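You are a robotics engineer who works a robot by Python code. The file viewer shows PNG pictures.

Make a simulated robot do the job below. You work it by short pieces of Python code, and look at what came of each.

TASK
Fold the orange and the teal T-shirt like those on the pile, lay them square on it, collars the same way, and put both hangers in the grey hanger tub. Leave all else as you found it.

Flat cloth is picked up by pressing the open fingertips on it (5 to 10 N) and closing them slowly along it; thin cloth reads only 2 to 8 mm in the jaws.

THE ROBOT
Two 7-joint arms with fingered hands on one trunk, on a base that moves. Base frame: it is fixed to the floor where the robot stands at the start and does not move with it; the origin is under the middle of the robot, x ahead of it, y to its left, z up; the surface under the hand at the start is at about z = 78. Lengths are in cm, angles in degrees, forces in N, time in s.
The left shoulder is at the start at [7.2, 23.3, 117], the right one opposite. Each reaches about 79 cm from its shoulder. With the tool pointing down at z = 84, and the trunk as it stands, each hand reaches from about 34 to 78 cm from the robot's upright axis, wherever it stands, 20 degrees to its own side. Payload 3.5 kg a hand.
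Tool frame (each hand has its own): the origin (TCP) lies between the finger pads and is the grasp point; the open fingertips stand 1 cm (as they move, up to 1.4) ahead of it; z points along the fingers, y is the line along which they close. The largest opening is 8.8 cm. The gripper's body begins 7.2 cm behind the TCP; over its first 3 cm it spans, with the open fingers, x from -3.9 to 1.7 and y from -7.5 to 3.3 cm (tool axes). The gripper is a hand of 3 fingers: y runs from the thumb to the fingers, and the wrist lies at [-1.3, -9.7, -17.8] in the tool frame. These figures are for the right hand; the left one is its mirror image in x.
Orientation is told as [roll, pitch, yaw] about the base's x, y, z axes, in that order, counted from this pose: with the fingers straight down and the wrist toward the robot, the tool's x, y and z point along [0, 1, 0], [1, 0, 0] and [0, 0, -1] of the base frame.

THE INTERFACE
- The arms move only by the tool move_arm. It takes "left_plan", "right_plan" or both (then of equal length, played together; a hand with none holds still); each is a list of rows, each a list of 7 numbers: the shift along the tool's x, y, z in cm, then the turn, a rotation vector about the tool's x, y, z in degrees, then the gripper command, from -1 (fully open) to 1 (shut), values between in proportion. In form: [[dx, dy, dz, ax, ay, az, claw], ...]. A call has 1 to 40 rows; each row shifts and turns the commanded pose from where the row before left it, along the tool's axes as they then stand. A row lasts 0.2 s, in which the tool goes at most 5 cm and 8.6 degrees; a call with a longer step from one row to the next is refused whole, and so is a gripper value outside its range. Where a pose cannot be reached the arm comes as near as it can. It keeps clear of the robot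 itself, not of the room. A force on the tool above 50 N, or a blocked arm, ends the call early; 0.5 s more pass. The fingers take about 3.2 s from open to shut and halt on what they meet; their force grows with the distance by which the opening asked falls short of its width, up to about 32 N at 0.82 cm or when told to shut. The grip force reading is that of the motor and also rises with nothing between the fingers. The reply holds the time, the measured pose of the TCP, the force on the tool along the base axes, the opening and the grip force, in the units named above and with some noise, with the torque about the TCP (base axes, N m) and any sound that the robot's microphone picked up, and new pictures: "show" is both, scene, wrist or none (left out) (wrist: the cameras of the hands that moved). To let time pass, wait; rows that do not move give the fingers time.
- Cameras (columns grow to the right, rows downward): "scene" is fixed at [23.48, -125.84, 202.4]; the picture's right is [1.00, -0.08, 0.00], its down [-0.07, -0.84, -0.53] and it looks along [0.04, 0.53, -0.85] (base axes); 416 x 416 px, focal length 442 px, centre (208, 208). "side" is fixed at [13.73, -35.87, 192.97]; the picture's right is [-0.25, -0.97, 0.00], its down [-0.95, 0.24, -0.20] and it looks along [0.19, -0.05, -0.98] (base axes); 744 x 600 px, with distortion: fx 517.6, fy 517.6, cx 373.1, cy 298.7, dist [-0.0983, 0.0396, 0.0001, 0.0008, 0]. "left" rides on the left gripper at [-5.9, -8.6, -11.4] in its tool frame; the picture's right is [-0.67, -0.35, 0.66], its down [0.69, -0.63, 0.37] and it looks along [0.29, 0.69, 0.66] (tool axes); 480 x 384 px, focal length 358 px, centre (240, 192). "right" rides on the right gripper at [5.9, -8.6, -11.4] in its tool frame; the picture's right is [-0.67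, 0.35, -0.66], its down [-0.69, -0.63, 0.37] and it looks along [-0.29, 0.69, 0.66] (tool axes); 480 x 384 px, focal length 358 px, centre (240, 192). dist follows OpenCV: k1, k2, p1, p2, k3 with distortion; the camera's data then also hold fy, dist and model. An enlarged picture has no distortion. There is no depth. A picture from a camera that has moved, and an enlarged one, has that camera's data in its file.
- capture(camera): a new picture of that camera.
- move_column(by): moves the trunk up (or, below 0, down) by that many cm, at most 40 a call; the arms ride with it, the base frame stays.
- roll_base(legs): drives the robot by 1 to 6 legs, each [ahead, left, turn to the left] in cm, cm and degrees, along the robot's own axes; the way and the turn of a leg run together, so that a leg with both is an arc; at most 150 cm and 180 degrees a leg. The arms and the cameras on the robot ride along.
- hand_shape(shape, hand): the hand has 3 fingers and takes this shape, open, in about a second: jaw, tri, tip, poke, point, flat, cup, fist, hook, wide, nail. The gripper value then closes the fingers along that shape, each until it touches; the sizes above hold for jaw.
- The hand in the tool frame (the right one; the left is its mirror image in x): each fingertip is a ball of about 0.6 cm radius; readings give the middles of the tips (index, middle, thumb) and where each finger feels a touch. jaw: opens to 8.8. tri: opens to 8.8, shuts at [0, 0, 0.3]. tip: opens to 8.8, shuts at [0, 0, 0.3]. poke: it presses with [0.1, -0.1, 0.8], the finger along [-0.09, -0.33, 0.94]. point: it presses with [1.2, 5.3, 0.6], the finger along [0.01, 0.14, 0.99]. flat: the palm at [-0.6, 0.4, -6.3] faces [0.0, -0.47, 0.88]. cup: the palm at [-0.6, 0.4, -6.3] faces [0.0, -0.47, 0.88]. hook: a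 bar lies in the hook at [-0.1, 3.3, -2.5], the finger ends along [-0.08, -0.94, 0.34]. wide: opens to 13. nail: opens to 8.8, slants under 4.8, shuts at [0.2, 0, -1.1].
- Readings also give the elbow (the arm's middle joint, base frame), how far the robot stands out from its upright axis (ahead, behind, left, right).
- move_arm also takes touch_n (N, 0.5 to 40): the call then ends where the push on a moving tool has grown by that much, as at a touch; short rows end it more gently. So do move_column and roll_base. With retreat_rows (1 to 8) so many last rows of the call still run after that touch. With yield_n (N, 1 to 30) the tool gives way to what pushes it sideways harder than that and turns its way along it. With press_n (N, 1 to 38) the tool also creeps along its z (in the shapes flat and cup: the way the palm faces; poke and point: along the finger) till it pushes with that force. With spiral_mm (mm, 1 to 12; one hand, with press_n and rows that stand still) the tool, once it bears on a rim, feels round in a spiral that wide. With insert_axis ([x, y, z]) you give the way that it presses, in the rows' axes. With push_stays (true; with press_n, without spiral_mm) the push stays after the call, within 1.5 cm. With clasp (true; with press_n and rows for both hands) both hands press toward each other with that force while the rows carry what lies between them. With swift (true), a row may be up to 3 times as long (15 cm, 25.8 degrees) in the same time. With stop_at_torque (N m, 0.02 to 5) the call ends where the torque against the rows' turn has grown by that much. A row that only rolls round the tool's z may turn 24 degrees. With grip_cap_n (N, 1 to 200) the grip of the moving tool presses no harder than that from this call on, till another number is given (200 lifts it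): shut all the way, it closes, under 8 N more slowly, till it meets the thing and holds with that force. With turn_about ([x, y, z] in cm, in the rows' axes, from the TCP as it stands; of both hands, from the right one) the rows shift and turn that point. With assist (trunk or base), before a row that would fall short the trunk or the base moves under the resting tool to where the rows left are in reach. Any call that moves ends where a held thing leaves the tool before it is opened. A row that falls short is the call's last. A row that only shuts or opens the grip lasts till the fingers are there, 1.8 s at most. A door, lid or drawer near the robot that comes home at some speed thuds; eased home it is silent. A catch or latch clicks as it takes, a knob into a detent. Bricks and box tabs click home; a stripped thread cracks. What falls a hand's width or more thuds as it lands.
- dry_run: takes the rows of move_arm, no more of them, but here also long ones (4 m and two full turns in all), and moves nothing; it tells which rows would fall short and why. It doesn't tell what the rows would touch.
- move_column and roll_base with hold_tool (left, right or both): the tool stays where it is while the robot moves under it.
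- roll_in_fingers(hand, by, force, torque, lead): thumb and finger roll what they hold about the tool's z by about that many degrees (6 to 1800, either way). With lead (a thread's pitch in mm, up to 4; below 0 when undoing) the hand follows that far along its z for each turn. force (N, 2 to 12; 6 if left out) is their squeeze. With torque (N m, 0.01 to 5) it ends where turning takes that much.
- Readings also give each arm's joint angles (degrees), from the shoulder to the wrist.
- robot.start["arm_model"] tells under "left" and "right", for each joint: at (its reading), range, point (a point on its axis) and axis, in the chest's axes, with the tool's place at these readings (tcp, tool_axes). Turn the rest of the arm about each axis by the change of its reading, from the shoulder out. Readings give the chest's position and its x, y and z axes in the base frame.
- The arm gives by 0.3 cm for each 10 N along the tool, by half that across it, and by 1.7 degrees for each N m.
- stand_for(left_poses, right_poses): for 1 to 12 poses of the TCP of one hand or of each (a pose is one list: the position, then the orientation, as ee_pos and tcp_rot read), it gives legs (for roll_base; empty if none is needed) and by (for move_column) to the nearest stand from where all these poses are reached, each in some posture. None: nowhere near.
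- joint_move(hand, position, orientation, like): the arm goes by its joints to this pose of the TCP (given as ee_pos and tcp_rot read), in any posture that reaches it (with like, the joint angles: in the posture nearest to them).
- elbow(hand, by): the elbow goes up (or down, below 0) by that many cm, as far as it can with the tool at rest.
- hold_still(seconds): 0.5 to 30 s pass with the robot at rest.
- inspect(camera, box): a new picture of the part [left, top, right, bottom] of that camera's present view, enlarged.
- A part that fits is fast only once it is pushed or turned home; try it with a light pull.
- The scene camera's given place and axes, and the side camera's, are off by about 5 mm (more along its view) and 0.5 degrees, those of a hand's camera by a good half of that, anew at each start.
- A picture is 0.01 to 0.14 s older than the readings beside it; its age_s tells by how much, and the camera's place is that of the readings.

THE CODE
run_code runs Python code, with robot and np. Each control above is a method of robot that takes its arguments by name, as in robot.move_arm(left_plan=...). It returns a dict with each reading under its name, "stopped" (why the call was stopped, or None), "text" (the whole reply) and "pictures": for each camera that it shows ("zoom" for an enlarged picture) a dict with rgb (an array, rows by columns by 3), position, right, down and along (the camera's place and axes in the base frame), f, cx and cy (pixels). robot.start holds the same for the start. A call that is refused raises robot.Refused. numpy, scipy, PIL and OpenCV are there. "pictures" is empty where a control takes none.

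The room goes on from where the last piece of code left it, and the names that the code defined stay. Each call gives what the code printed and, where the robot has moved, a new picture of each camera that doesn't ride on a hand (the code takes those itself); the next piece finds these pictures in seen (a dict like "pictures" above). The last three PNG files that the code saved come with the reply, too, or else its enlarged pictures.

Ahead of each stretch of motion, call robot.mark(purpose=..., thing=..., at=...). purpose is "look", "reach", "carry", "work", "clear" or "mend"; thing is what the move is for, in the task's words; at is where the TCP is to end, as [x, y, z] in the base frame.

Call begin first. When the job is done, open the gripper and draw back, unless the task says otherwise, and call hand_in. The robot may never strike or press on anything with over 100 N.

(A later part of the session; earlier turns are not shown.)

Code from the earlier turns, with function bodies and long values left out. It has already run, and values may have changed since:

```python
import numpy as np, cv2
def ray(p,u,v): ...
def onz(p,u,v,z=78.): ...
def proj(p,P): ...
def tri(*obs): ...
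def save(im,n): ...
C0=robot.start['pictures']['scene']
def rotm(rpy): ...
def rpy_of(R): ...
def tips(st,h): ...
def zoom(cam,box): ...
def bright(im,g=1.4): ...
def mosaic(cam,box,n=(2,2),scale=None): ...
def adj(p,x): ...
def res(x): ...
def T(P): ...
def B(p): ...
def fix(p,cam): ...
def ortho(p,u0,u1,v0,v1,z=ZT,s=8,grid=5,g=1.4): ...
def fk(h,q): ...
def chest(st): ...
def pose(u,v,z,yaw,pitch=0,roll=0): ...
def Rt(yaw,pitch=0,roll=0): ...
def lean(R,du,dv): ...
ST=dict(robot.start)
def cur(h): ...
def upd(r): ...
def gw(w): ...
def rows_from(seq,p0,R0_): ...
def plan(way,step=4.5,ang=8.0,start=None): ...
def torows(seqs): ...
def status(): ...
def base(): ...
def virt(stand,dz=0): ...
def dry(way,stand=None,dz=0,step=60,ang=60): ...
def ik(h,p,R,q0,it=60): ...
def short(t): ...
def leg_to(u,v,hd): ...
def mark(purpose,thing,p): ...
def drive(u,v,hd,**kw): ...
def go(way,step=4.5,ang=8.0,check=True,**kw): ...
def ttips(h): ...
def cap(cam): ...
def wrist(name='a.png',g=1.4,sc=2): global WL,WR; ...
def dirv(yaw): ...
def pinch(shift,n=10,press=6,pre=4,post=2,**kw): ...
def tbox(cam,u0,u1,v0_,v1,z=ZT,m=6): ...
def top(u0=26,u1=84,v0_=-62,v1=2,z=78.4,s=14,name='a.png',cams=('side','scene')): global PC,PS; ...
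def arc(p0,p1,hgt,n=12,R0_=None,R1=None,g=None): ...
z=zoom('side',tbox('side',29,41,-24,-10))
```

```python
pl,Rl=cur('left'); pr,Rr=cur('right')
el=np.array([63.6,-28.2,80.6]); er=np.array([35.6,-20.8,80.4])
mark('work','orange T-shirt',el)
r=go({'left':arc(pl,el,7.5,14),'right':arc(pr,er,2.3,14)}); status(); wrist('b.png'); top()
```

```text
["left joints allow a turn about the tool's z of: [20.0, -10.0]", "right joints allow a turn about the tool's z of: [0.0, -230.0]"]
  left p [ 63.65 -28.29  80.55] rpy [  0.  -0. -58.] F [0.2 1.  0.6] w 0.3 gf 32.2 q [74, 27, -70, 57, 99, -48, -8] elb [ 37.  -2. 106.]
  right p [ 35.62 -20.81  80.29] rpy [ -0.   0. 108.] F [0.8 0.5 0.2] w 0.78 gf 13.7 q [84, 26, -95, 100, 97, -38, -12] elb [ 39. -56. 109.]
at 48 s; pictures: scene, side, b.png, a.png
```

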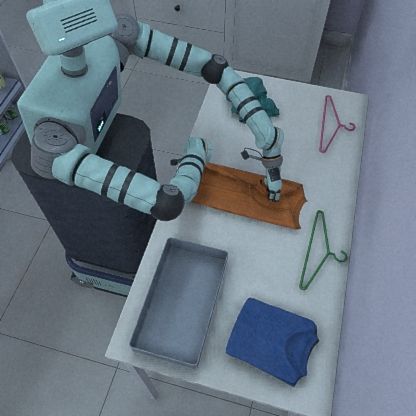

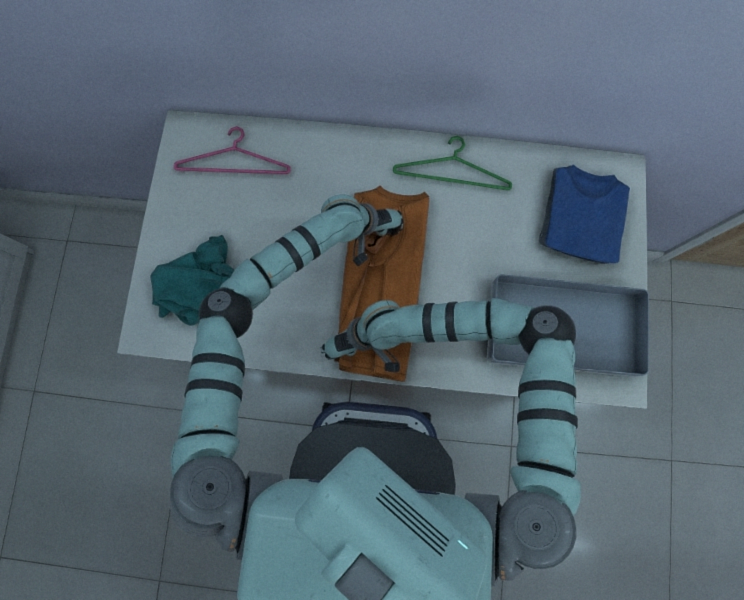

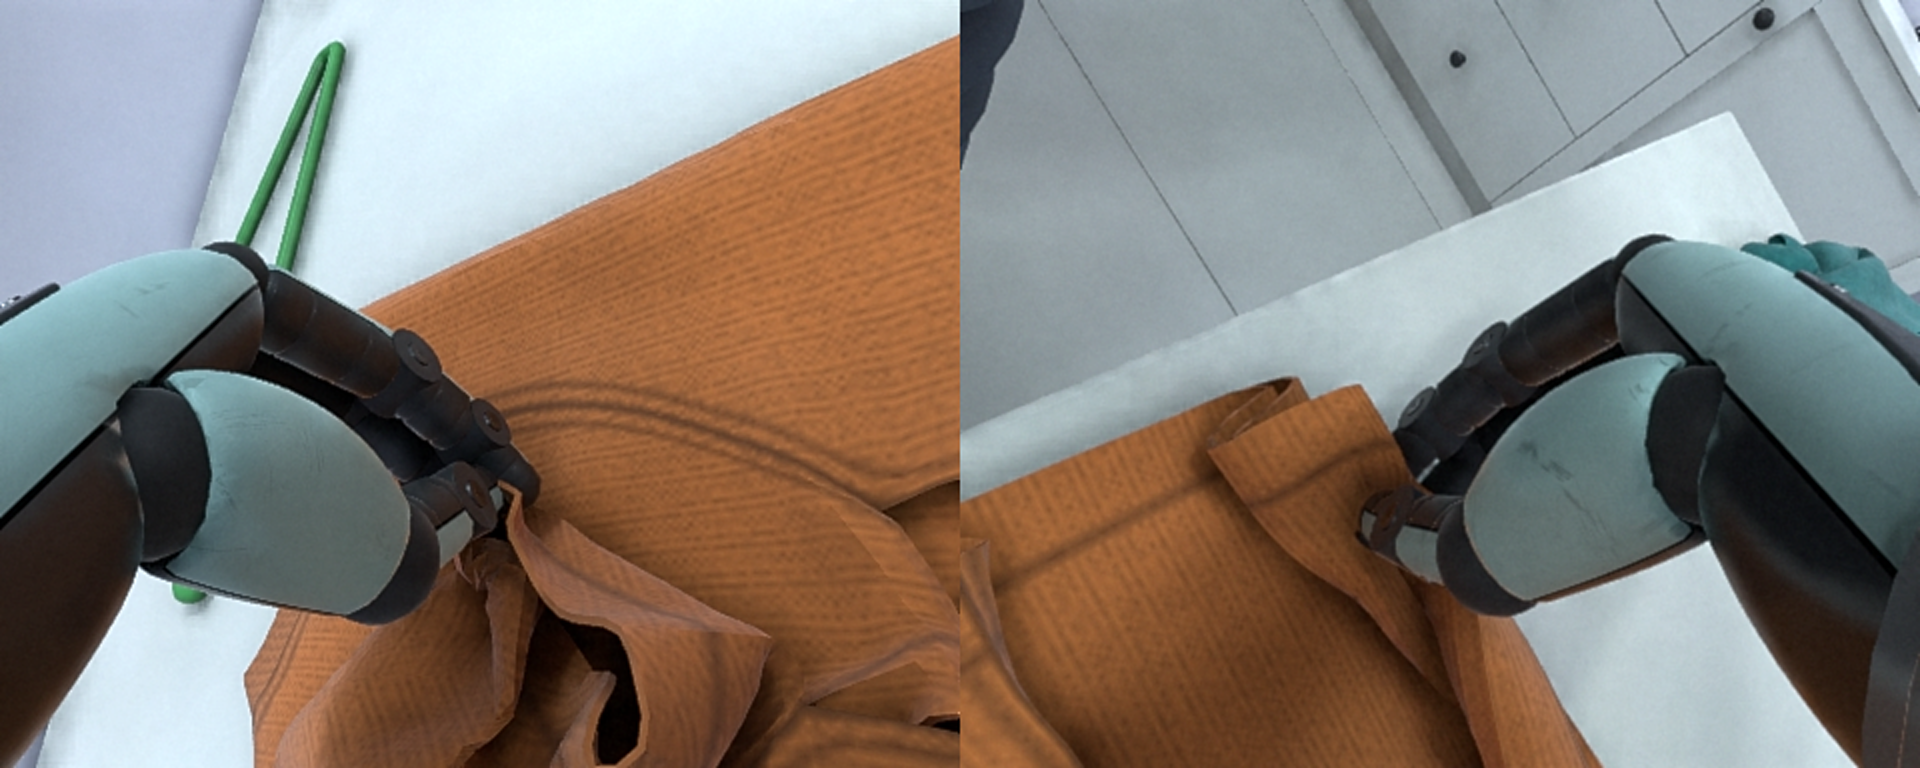

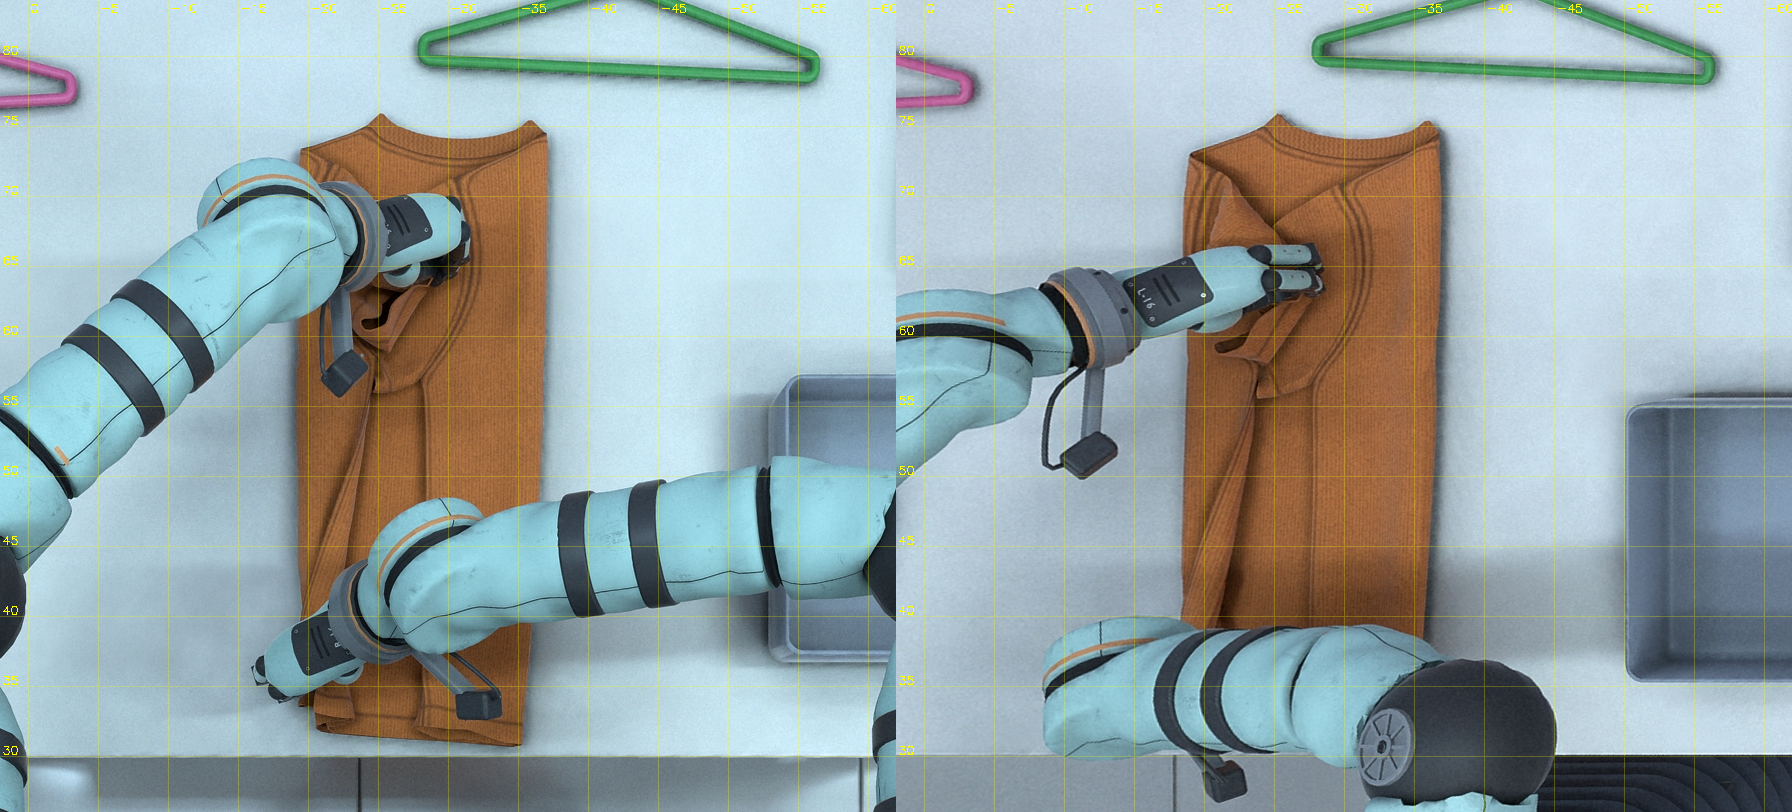

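```python
mark('work','orange T-shirt',[61,-35,80.6])
r=go({'left':[([63.4,-30.0,80.9],Rt(-62),None,3),([63.4,-31.2,80.9],None,gw(2.6),4),([63.0,-33.0,81.5],None,None,2),([63.0,-31,85.5],Rt(-52),None,2)],
      'right':[([35.4,-20.6,80.5],None,None,3),([35.0,-20.4,80.4],None,gw(2.2),4),([34.3,-25,80.2],None,None,3),([34,-30,80.2],None,None,4)]}); 
r=go({'left':[([63.5,-23,86],Rt(-36),gw(3.0),3)],'right':[([35,-34,86],None,gw(3.0),3)]})
status(); wrist('b.png'); top()
```

```text
["left joints allow a turn about the tool's z of: [40.0, -110.0]", "right joints allow a turn about the tool's z of: [0.0, -240.0]"]
   ["left joints allow a turn about the tool's z of: [60.0, -110.0]", "right joints allow a turn about the tool's z of: [10.0, -240.0]"]
  left p [ 63.49 -22.94  85.92] rpy [ -0.  -0. -36.] F [-0.1 -0.   0.7] w 2.81 gf 0.0 q [79, 42, -78, 78, 80, -49, 38] elb [ 37.   4. 111.]
  right p [ 35.09 -34.02  85.99] rpy [ -0.  -0. 108.] F [-0.6  0.2  1.2] w 2.81 gf 0.1 q [86, 54, -95, 122, 106, -39, -21] elb [ 36. -69. 115.]
at 52 s; pictures: scene, side, b.png, a.png
```

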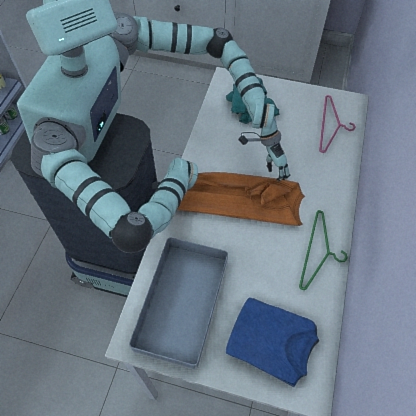

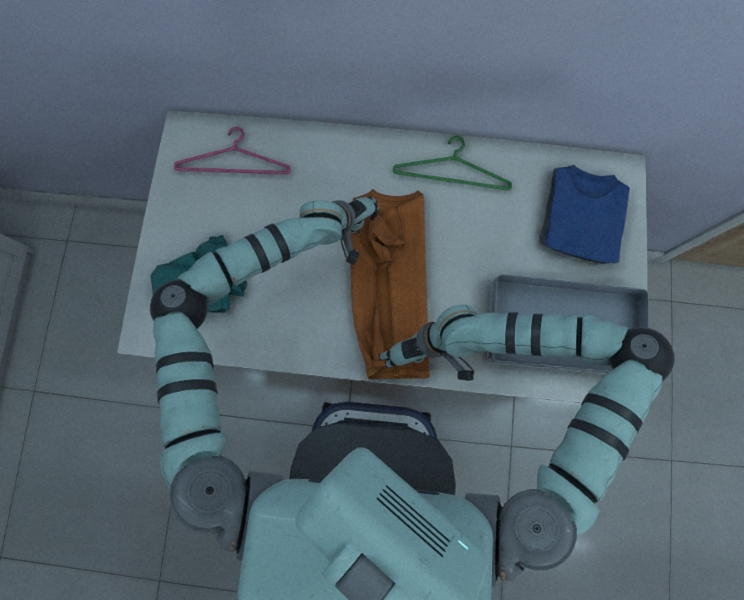

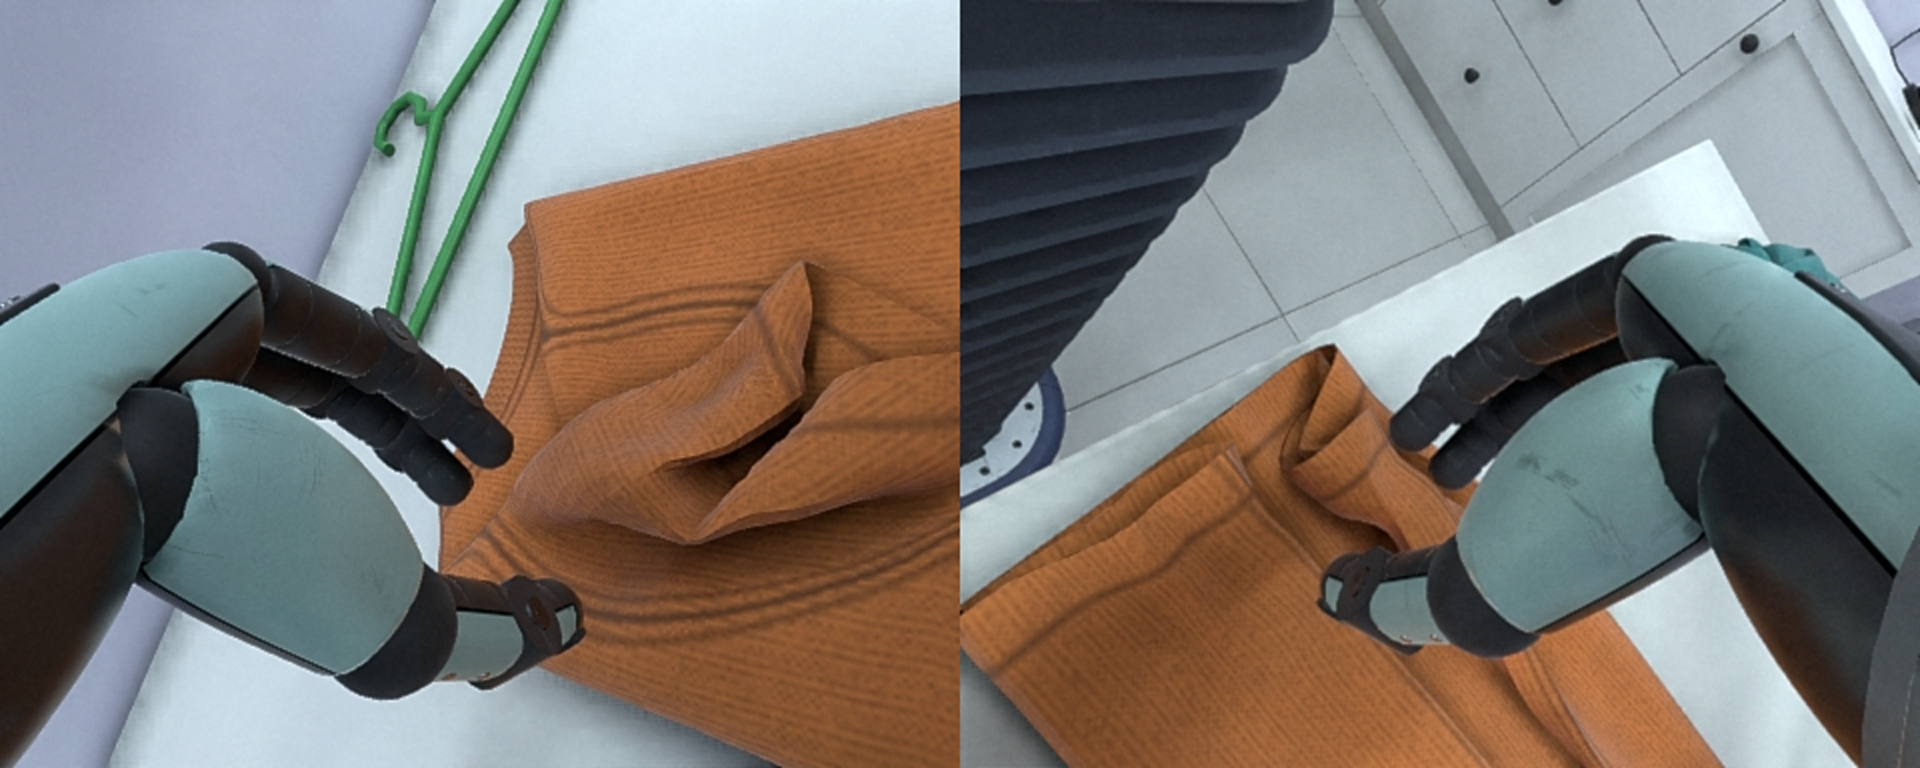

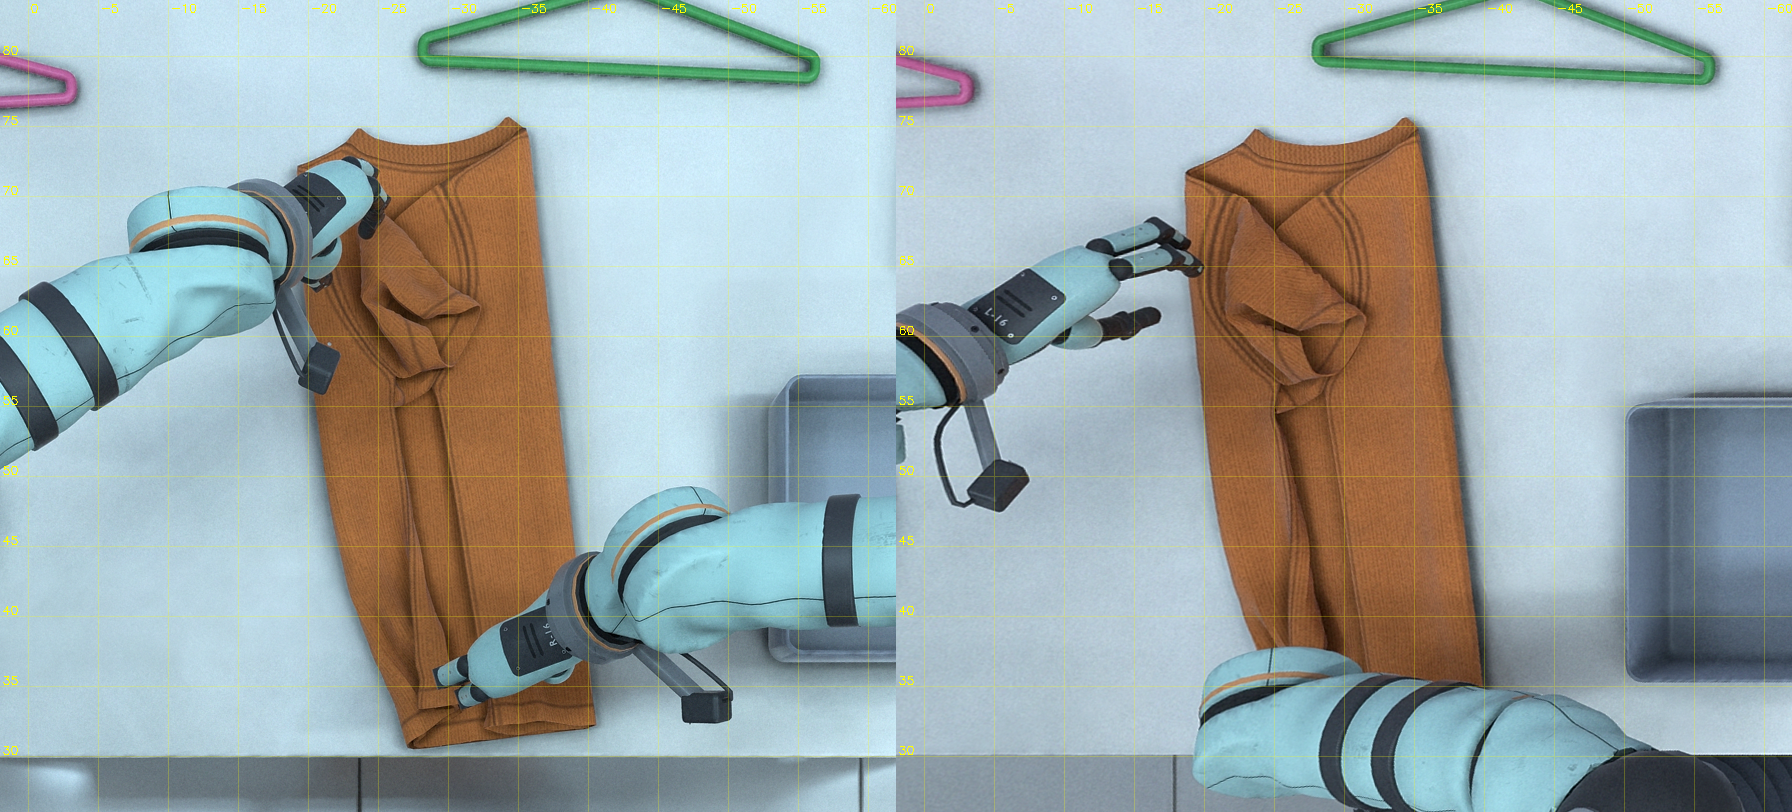

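```python
z=zoom('side',tbox('side',29,48,-42,-20)); save(bright(z['rgb'],1.7),'a.png')
z=zoom('scene',tbox('scene',34,74,-40,-18)); save(cv2.resize(bright(z['rgb'],1.5),None,fx=2,fy=2,interpolation=cv2.INTER_CUBIC),'b.png')
WR=cap('right')
for a,b in [(1335,347),(1302,470),(1362,410),(1283,465),(1235,447),(1500,655),(1390,545)]:
    print((a,b),[T(onz(WR,(a-960)/2,b/2,z))[:2] for z in (78.5,79.3,80.1)])
z=zoom('right',[120,150,330,384]); save(cv2.resize(bright(z['rgb'],1.6),None,fx=2,fy=2,interpolation=cv2.INTER_CUBIC),'c.png')
```

```text
(1335, 347) [array([ 30.46, -26.35]), array([ 30.52, -27.1 ]), array([ 30.59, -27.85])]
(1302, 470) [array([ 33.39, -30.39]), array([ 33.34, -30.97]), array([ 33.28, -31.55])]
(1362, 410) [array([ 32.87, -26.87]), array([ 32.83, -27.59]), array([ 32.8 , -28.32])]
(1283, 465) [array([ 32.93, -30.89]), array([ 32.89, -31.45]), array([ 32.85, -32.01])]
(1235, 447) [array([ 31.68, -31.98]), array([ 31.69, -32.49]), array([ 31.71, -33.  ])]
(1500, 655) [array([ 42.84, -27.53]), array([ 42.38, -28.23]), array([ 41.92, -28.92])]
(1390, 545) [array([ 37.15, -29.04]), array([ 36.93, -29.67]), array([ 36.72, -30.31])]
at 52 s; pictures: a.png, b.png, c.png
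```

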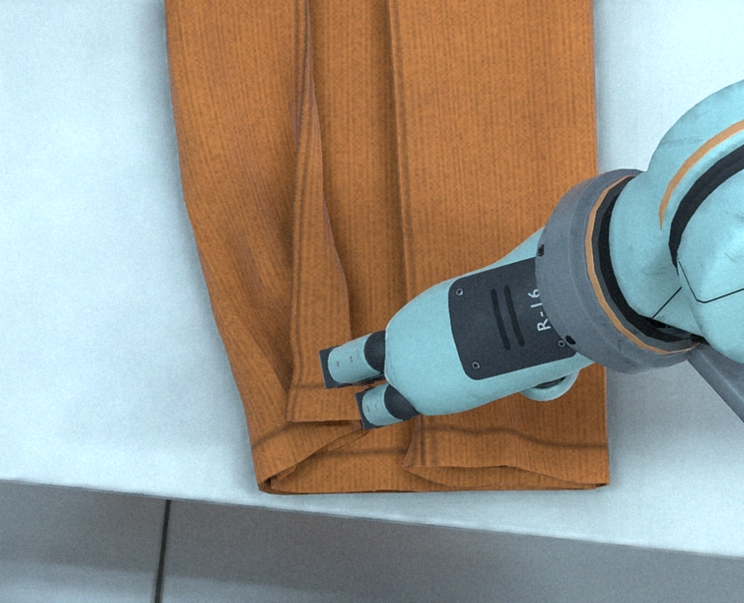

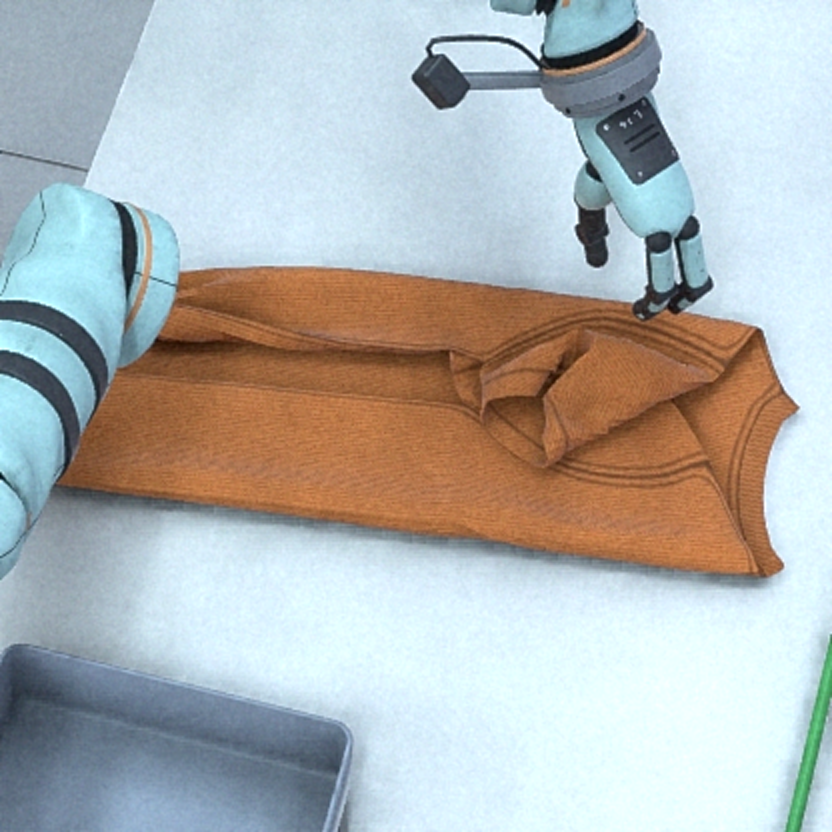

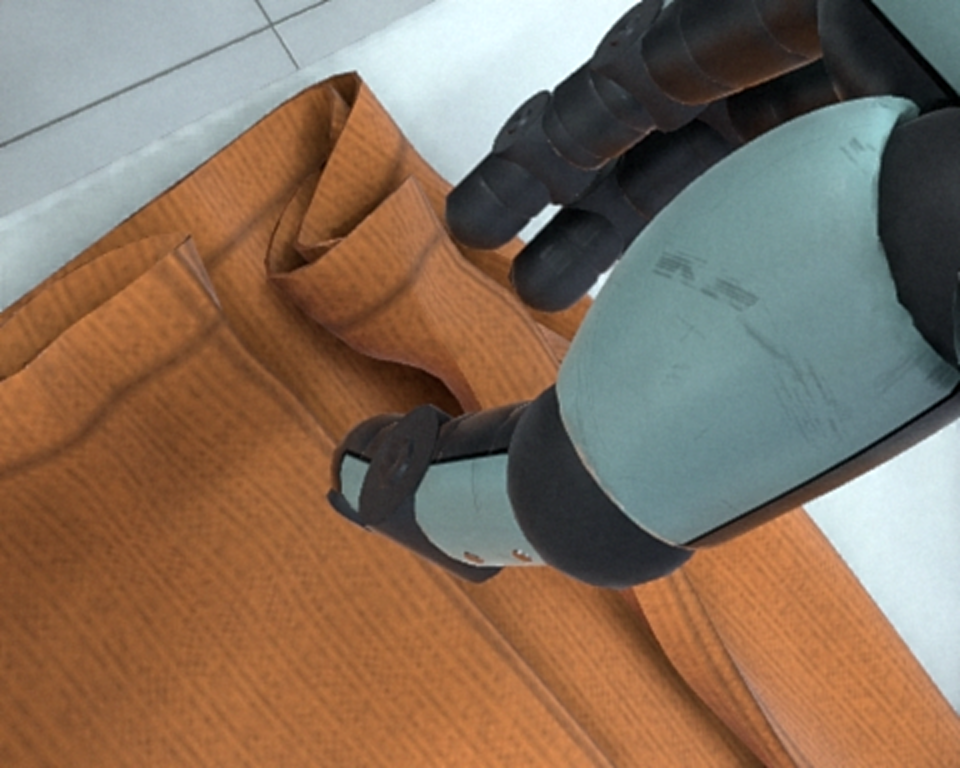

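```python
mark('mend','orange T-shirt',[35.5,-28.2,79.8])
r=go({'left':[([64.6,-21.0,84],Rt(-28),gw(3.6),3),([64.8,-20.8,81.1],Rt(-25),None,2),([62.6,-28,81.0],None,None,5),([60.5,-35,81.0],None,None,5),([60,-36,86],None,None,2)],
      'right':[([35.3,-31,85],Rt(108),gw(2.6)),([35.4,-29,84],None,None),([35.5,-28.2,82],None,None),([35.5,-28.2,79.75],None,None),(None,None,None)]})
print(ttips('right'))
p,R=cur('right')
r=go({'right':[(p+R[:,1]*1.1,None,1.,7),(None,None,None,2)]},grip_cap_n=12); status(); wrist('b.png'); top()
```

```text
["left joints allow a turn about the tool's z of: [70.0, -80.0]", "right joints allow a turn about the tool's z of: [0.0, -30.0]"]
[[ 34.44 -26.43  79.47]
 [ 35.71 -26.03  79.47]
 [ 36.1  -30.02  79.54]]
   ["right joints allow a turn about the tool's z of: [0.0, -30.0]"]
  left p [ 59.92 -36.    86.05] rpy [  0.   0. -25.] F [ 0.7 -0.4  0. ] w 3.4 gf 0.0 q [83, 23, -78, 76, 67, -65, 74] elb [ 39.  -5. 110.]
  right p [ 35.16 -27.07  79.73] rpy [ -0.  -0. 108.] F [-0.6 -1.3  1.7] w 0.89 gf 12.0 q [82, 36, -97, 108, 96, -36, -16] elb [ 38. -62. 110.]
at 58 s; pictures: scene, side, b.png, a.png
```

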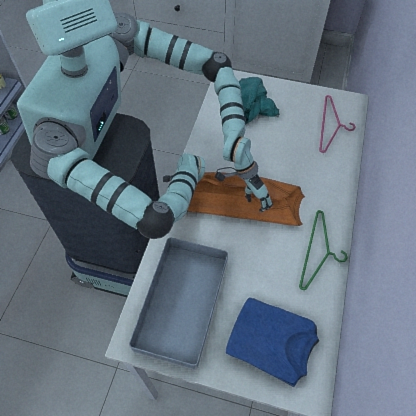

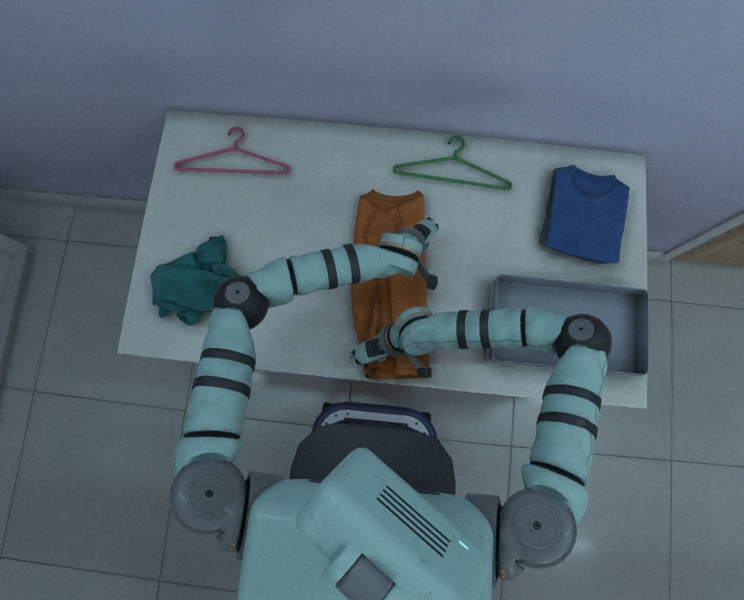

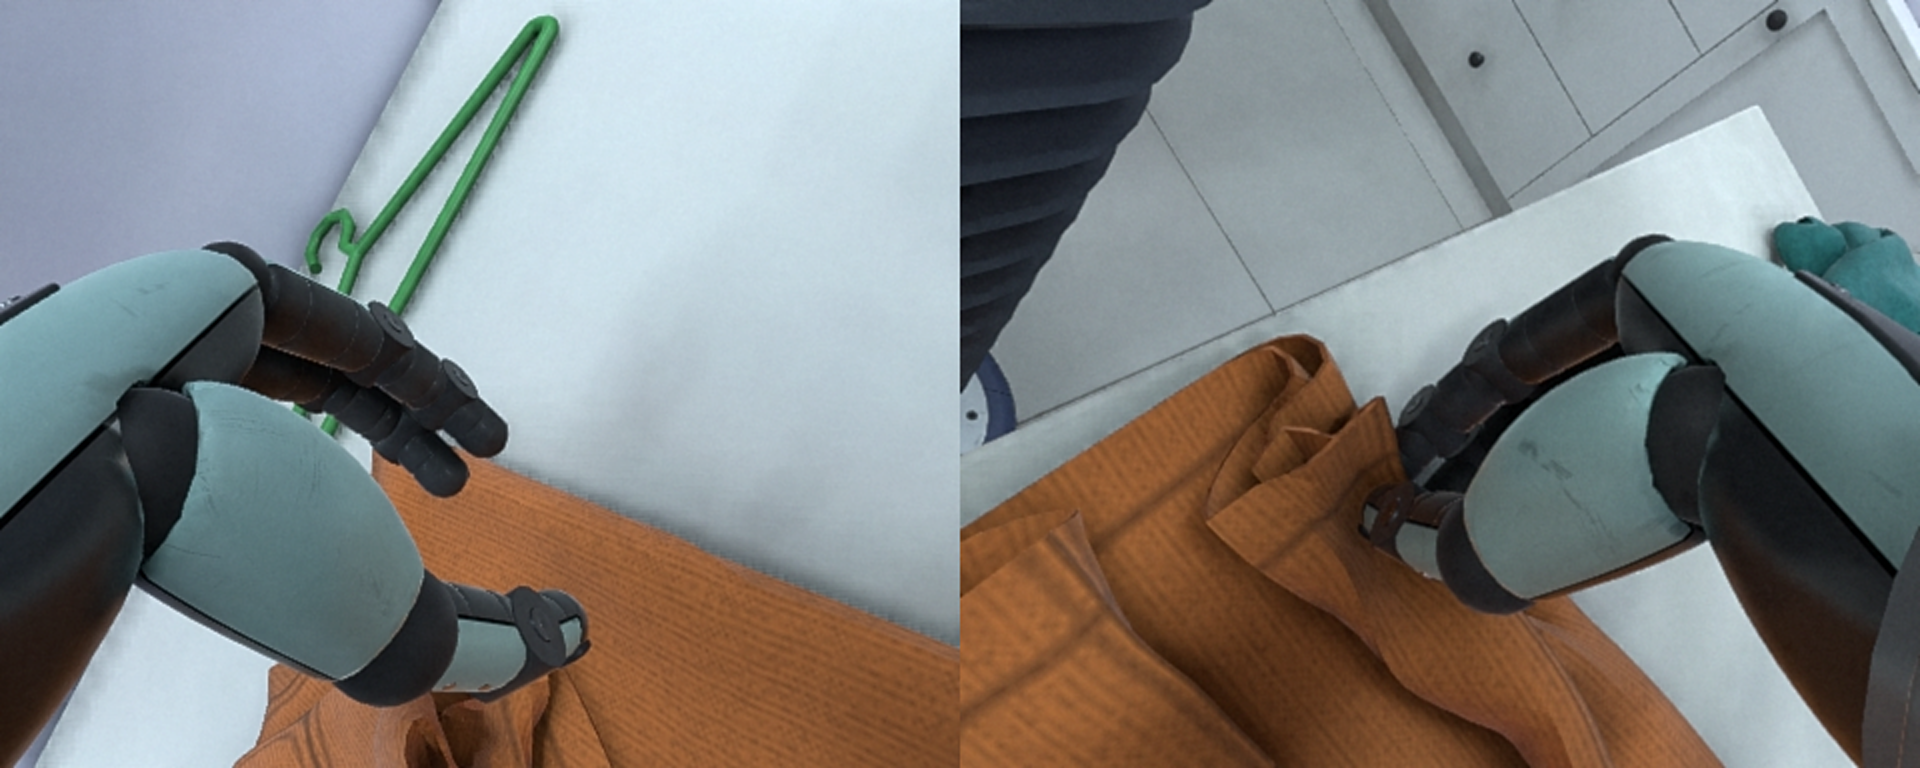

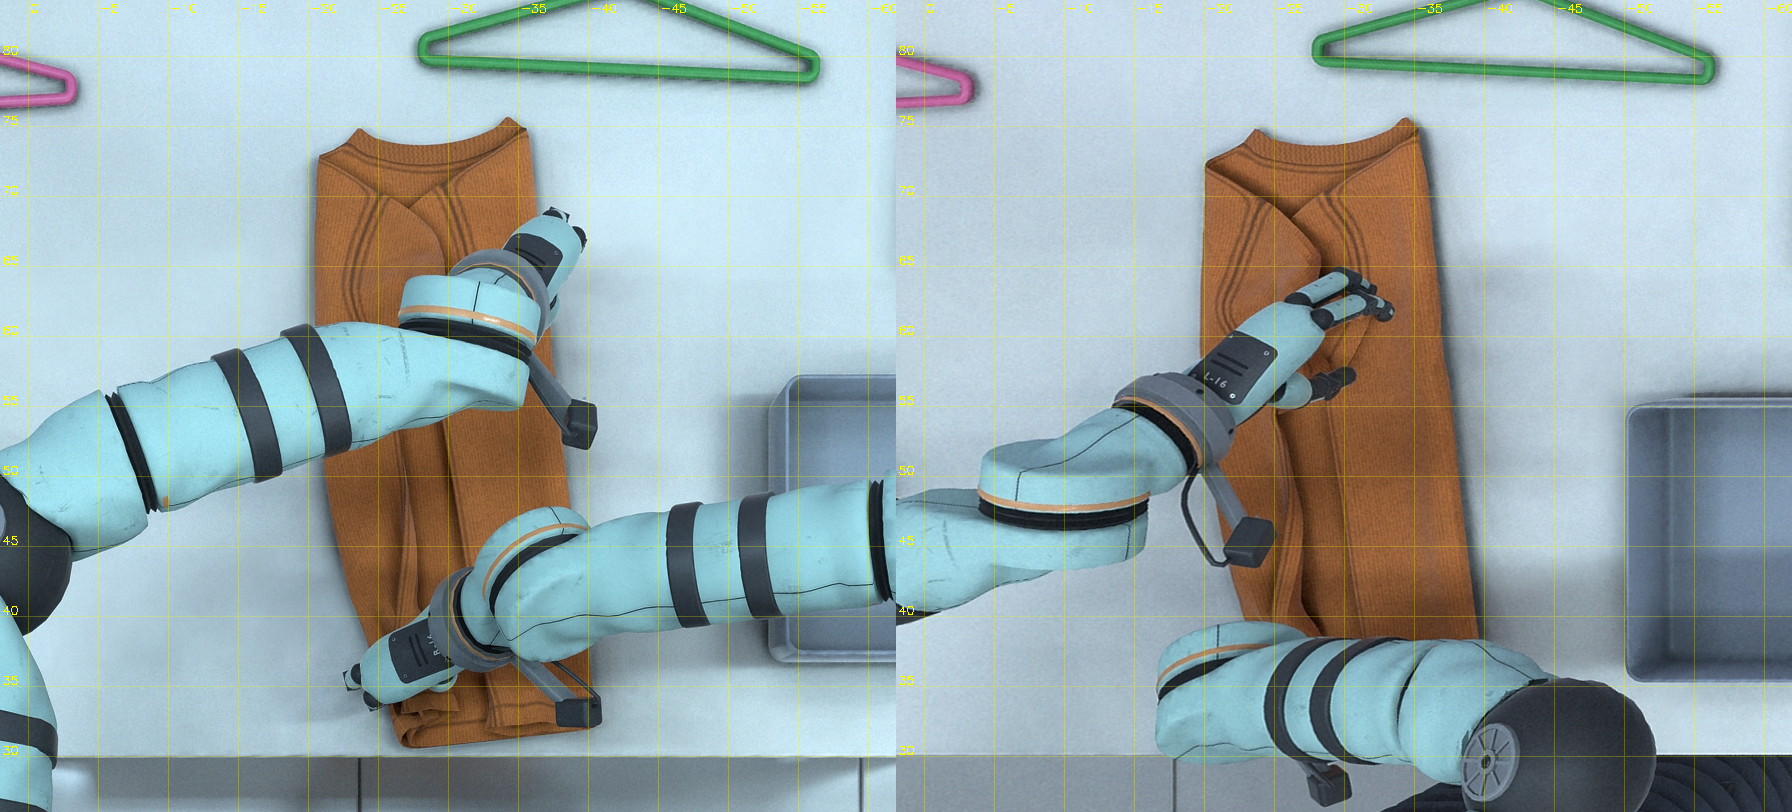

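```python
mark('mend','orange T-shirt',[61,-27,86])
r=go({'left':[([59,-26,87],Rt(-50),gw(3.0),3)]}); status(); wrist('b.png')
z=zoom('scene',tbox('scene',52,74,-38,-18)); save(cv2.resize(bright(z['rgb'],1.5),None,fx=2,fy=2,interpolation=cv2.INTER_CUBIC),'c.png'); ZC=fix(z,'scene')
z=zoom('side',tbox('side',52,74,-38,-18)); save(bright(z['rgb'],1.7),'a.png'); ZS=fix(z,'side')
```

```text
["left joints allow a turn about the tool's z of: [70.0, -110.0]"]
  left p [ 59.04 -25.86  87.02] rpy [ -0.  -0. -50.] F [-0.9 -0.1  0.4] w 2.96 gf 0.1 q [79, 43, -77, 86, 86, -49, 26] elb [ 37.   5. 111.]
  right p [ 35.15 -27.    79.73] rpy [ -0.   0. 108.] F [-1.3 -1.1  1.4] w 0.67 gf 12.0 q [82, 36, -98, 108, 96, -35, -16] elb [ 38. -62. 110.]
at 60 s; pictures: scene, side, b.png, c.png, a.png
```

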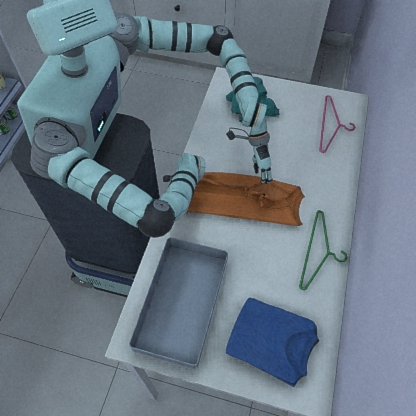

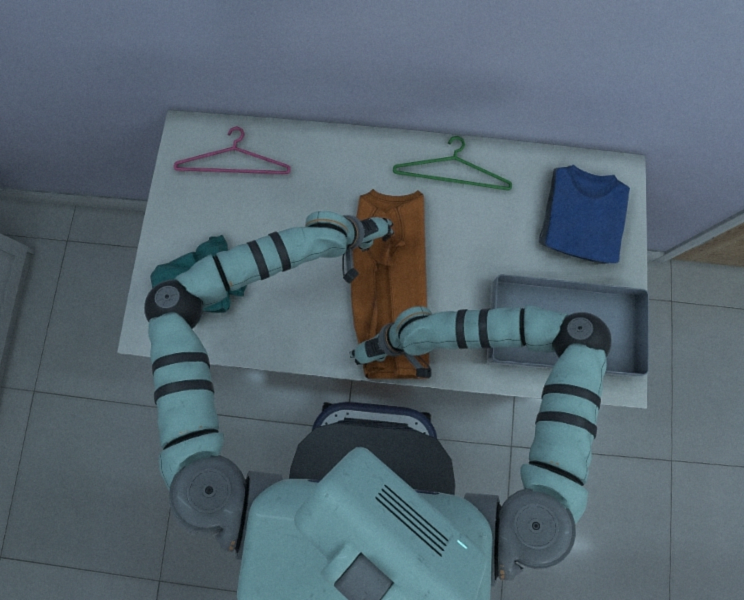

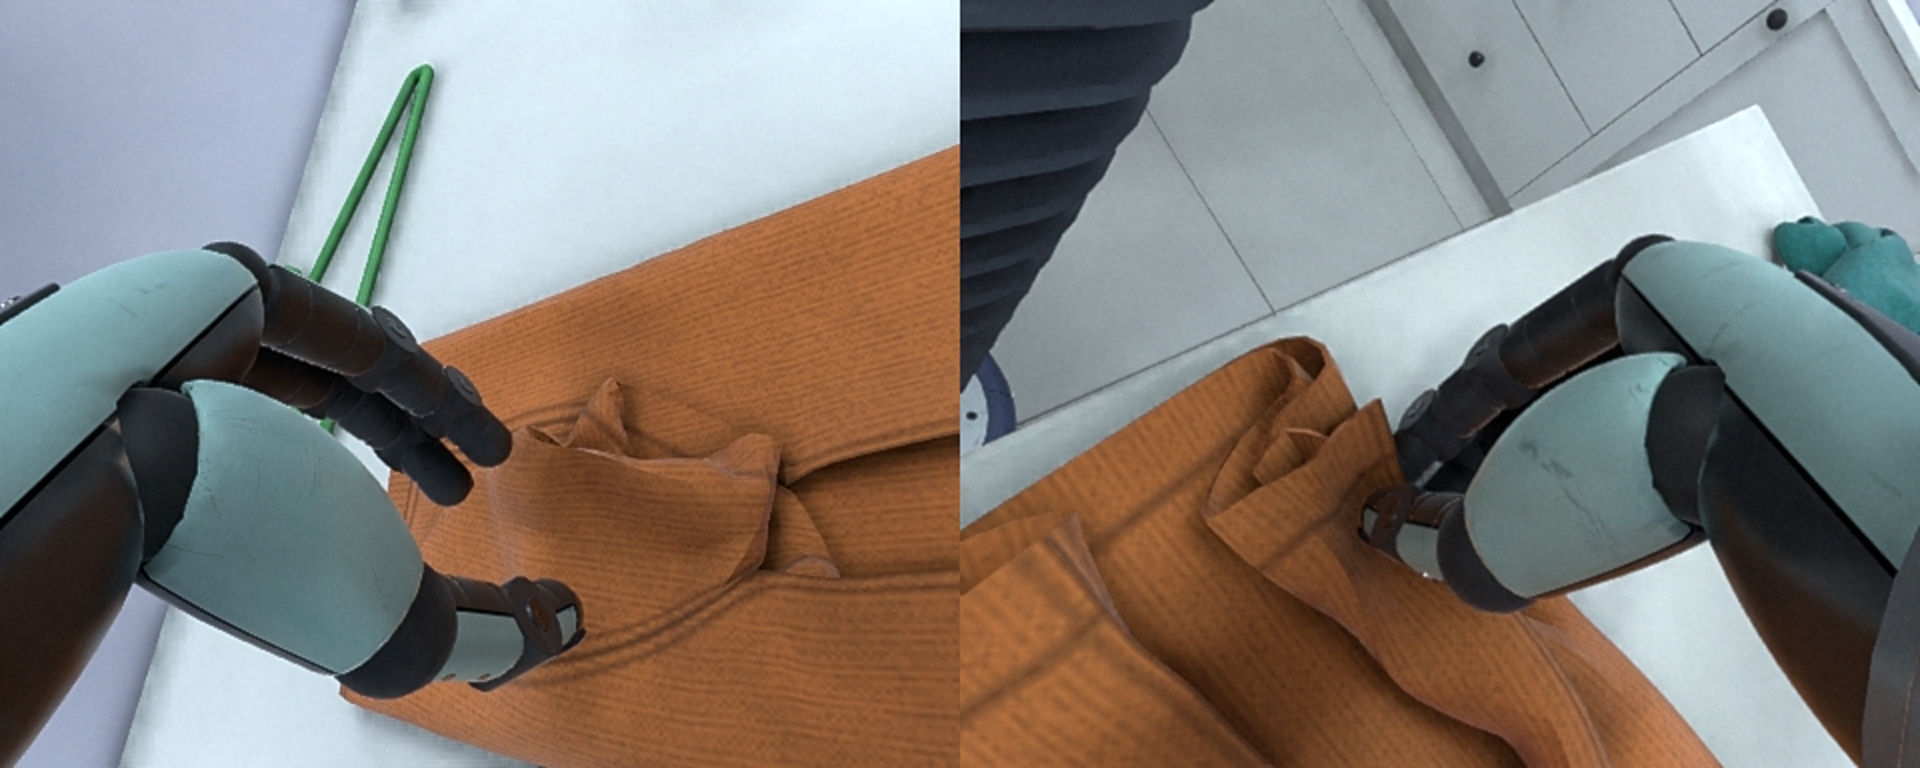

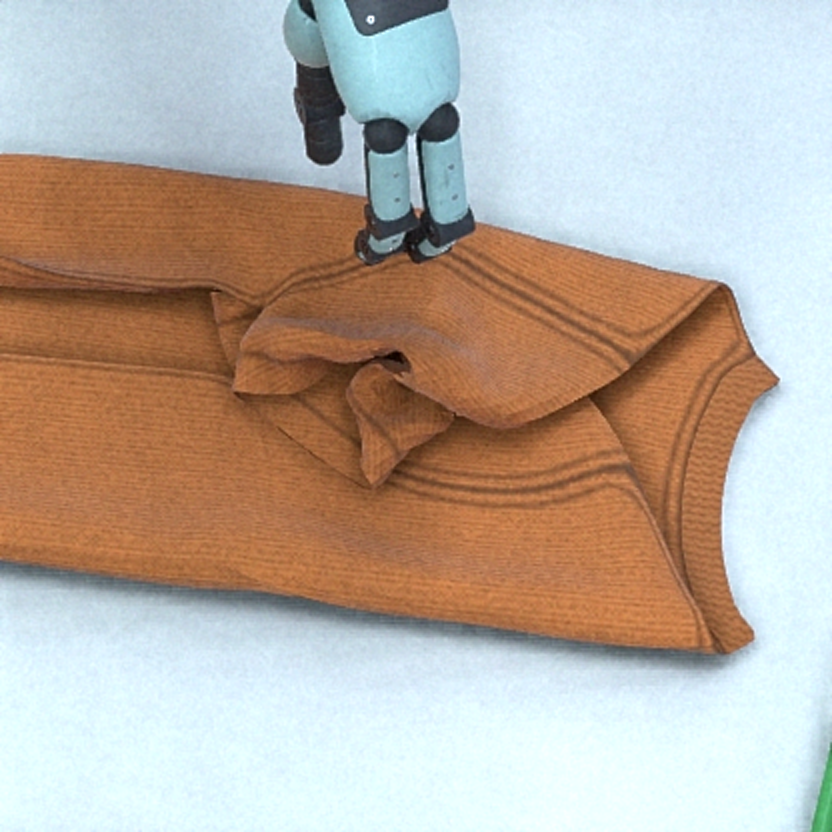

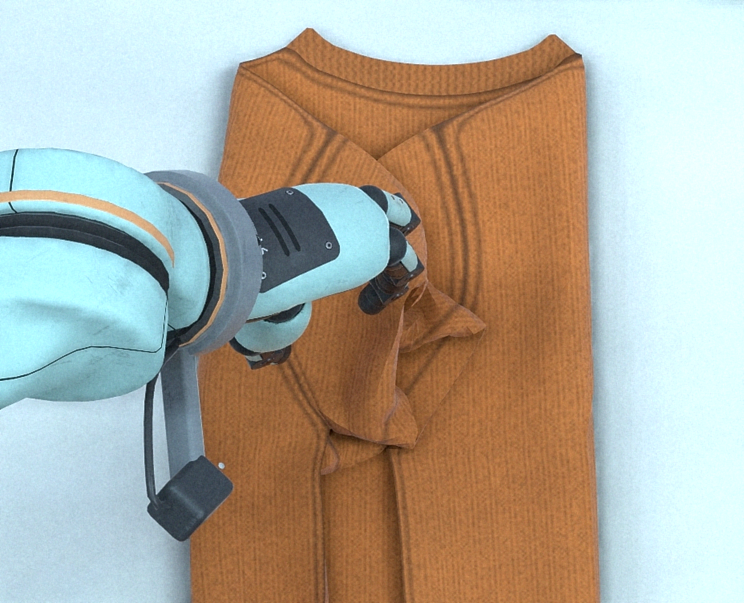

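```python
for n,a,b,c_ in [('tip',(375,487),(485,327),(611,379)),('lowc',(236,392),(414,446),(773,437)),('notch',(452,415),(427,285),(530,428)),('peak',(395,355),(403,322),(585,452)),('loop',(350,390),(402,350),(630,448))]:
    X,e=tri((ZC,a[0]/2,a[1]/2),(ZS,*b),(WL,c_[0]/2,c_[1]/2)); print(n,T(X),e)
for nm,uv in [('shelf',(0,163)),('shelf2',(36,108)),('cab',(68,47)),('cab2',(300,85))]: print(nm,T(onz(fix(C0,'scene'),*uv,0)))
```

```text
tip [ 61.88 -32.49  79.44] [0.04, 0.13, 0.12]
lowc [ 56.36 -29.97  79.46] [0.01, 0.12, 0.1]
notch [ 63.47 -30.02  81.15] [0.46, 0.69, 0.33]
peak [ 61.14 -28.91  81.89] [0.49, 0.32, 0.18]
loop [ 60.21 -29.36  80.48] [0.14, 0.31, 0.22]
shelf [-91.79   7.54   0.  ]
shelf2 [-91.75  52.16   0.  ]
cab [-97.02 110.46   0.  ]
cab2 [ 64.03 115.46   0.  ]
at 60 s; pictures: none, as the robot has not moved
```

```python
mark('mend','orange T-shirt',[63,-8,79.6])
r=go({'left':[([61.4,-29.6,84],Rt(-76),gw(3.4),3),([61.4,-29.7,80.3],Rt(-80),None,3)]})
r=go({'left':[(None,None,1.,8),(None,None,None,2)]},grip_cap_n=12); status()
assert ST['left_grip_width']>0.2
pl,Rl=cur('left'); pr,Rr=cur('right')
r=go({'left':arc(pl,[62.3,-7.5,79.8],6.5,12,Rl,Rt(-62)),'right':arc(pr,[35.0,-14.5,79.5],3.0,12)}); status(); wrist('b.png'); top()
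```

```text
["left joints allow a turn about the tool's z of: [10.0, -30.0]"]
   ["left joints allow a turn about the tool's z of: [10.0, -30.0]"]
  left p [ 61.4  -29.8   80.27] rpy [ -0.   0. -80.] F [-0.4  0.3  1.7] w 0.78 gf 12.0 q [74, 22, -65, 48, 116, -62, -36] elb [ 37.  -5. 105.]
  right p [ 35.15 -27.05  79.73] rpy [ -0.   0. 108.] F [-1.6 -0.4  1.2] w 0.67 gf 11.7 q [82, 36, -98, 108, 96, -35, -16] elb [ 38. -62. 110.]
   ["left joints allow a turn about the tool's z of: [30.0, -20.0]", "right joints allow a turn about the tool's z of: [0.0, -70.0]"]
  left p [62.28 -7.38 79.75] rpy [ -0.   0. -62.] F [-0.6 -0.7  2.4] w 0.59 gf 12.0 q [62, 49, -60, 62, 120, -58, -38] elb [ 32.  10. 105.]
  right p [ 34.96 -14.42  79.46] rpy [ -0.   0. 108.] F [-0.6  1.8 -0.1] w 0.67 gf 11.4 q [85, 14, -94, 88, 100, -39, -12] elb [ 39. -50. 108.]
at 67 s; pictures: scene, side, b.png, a.png
```

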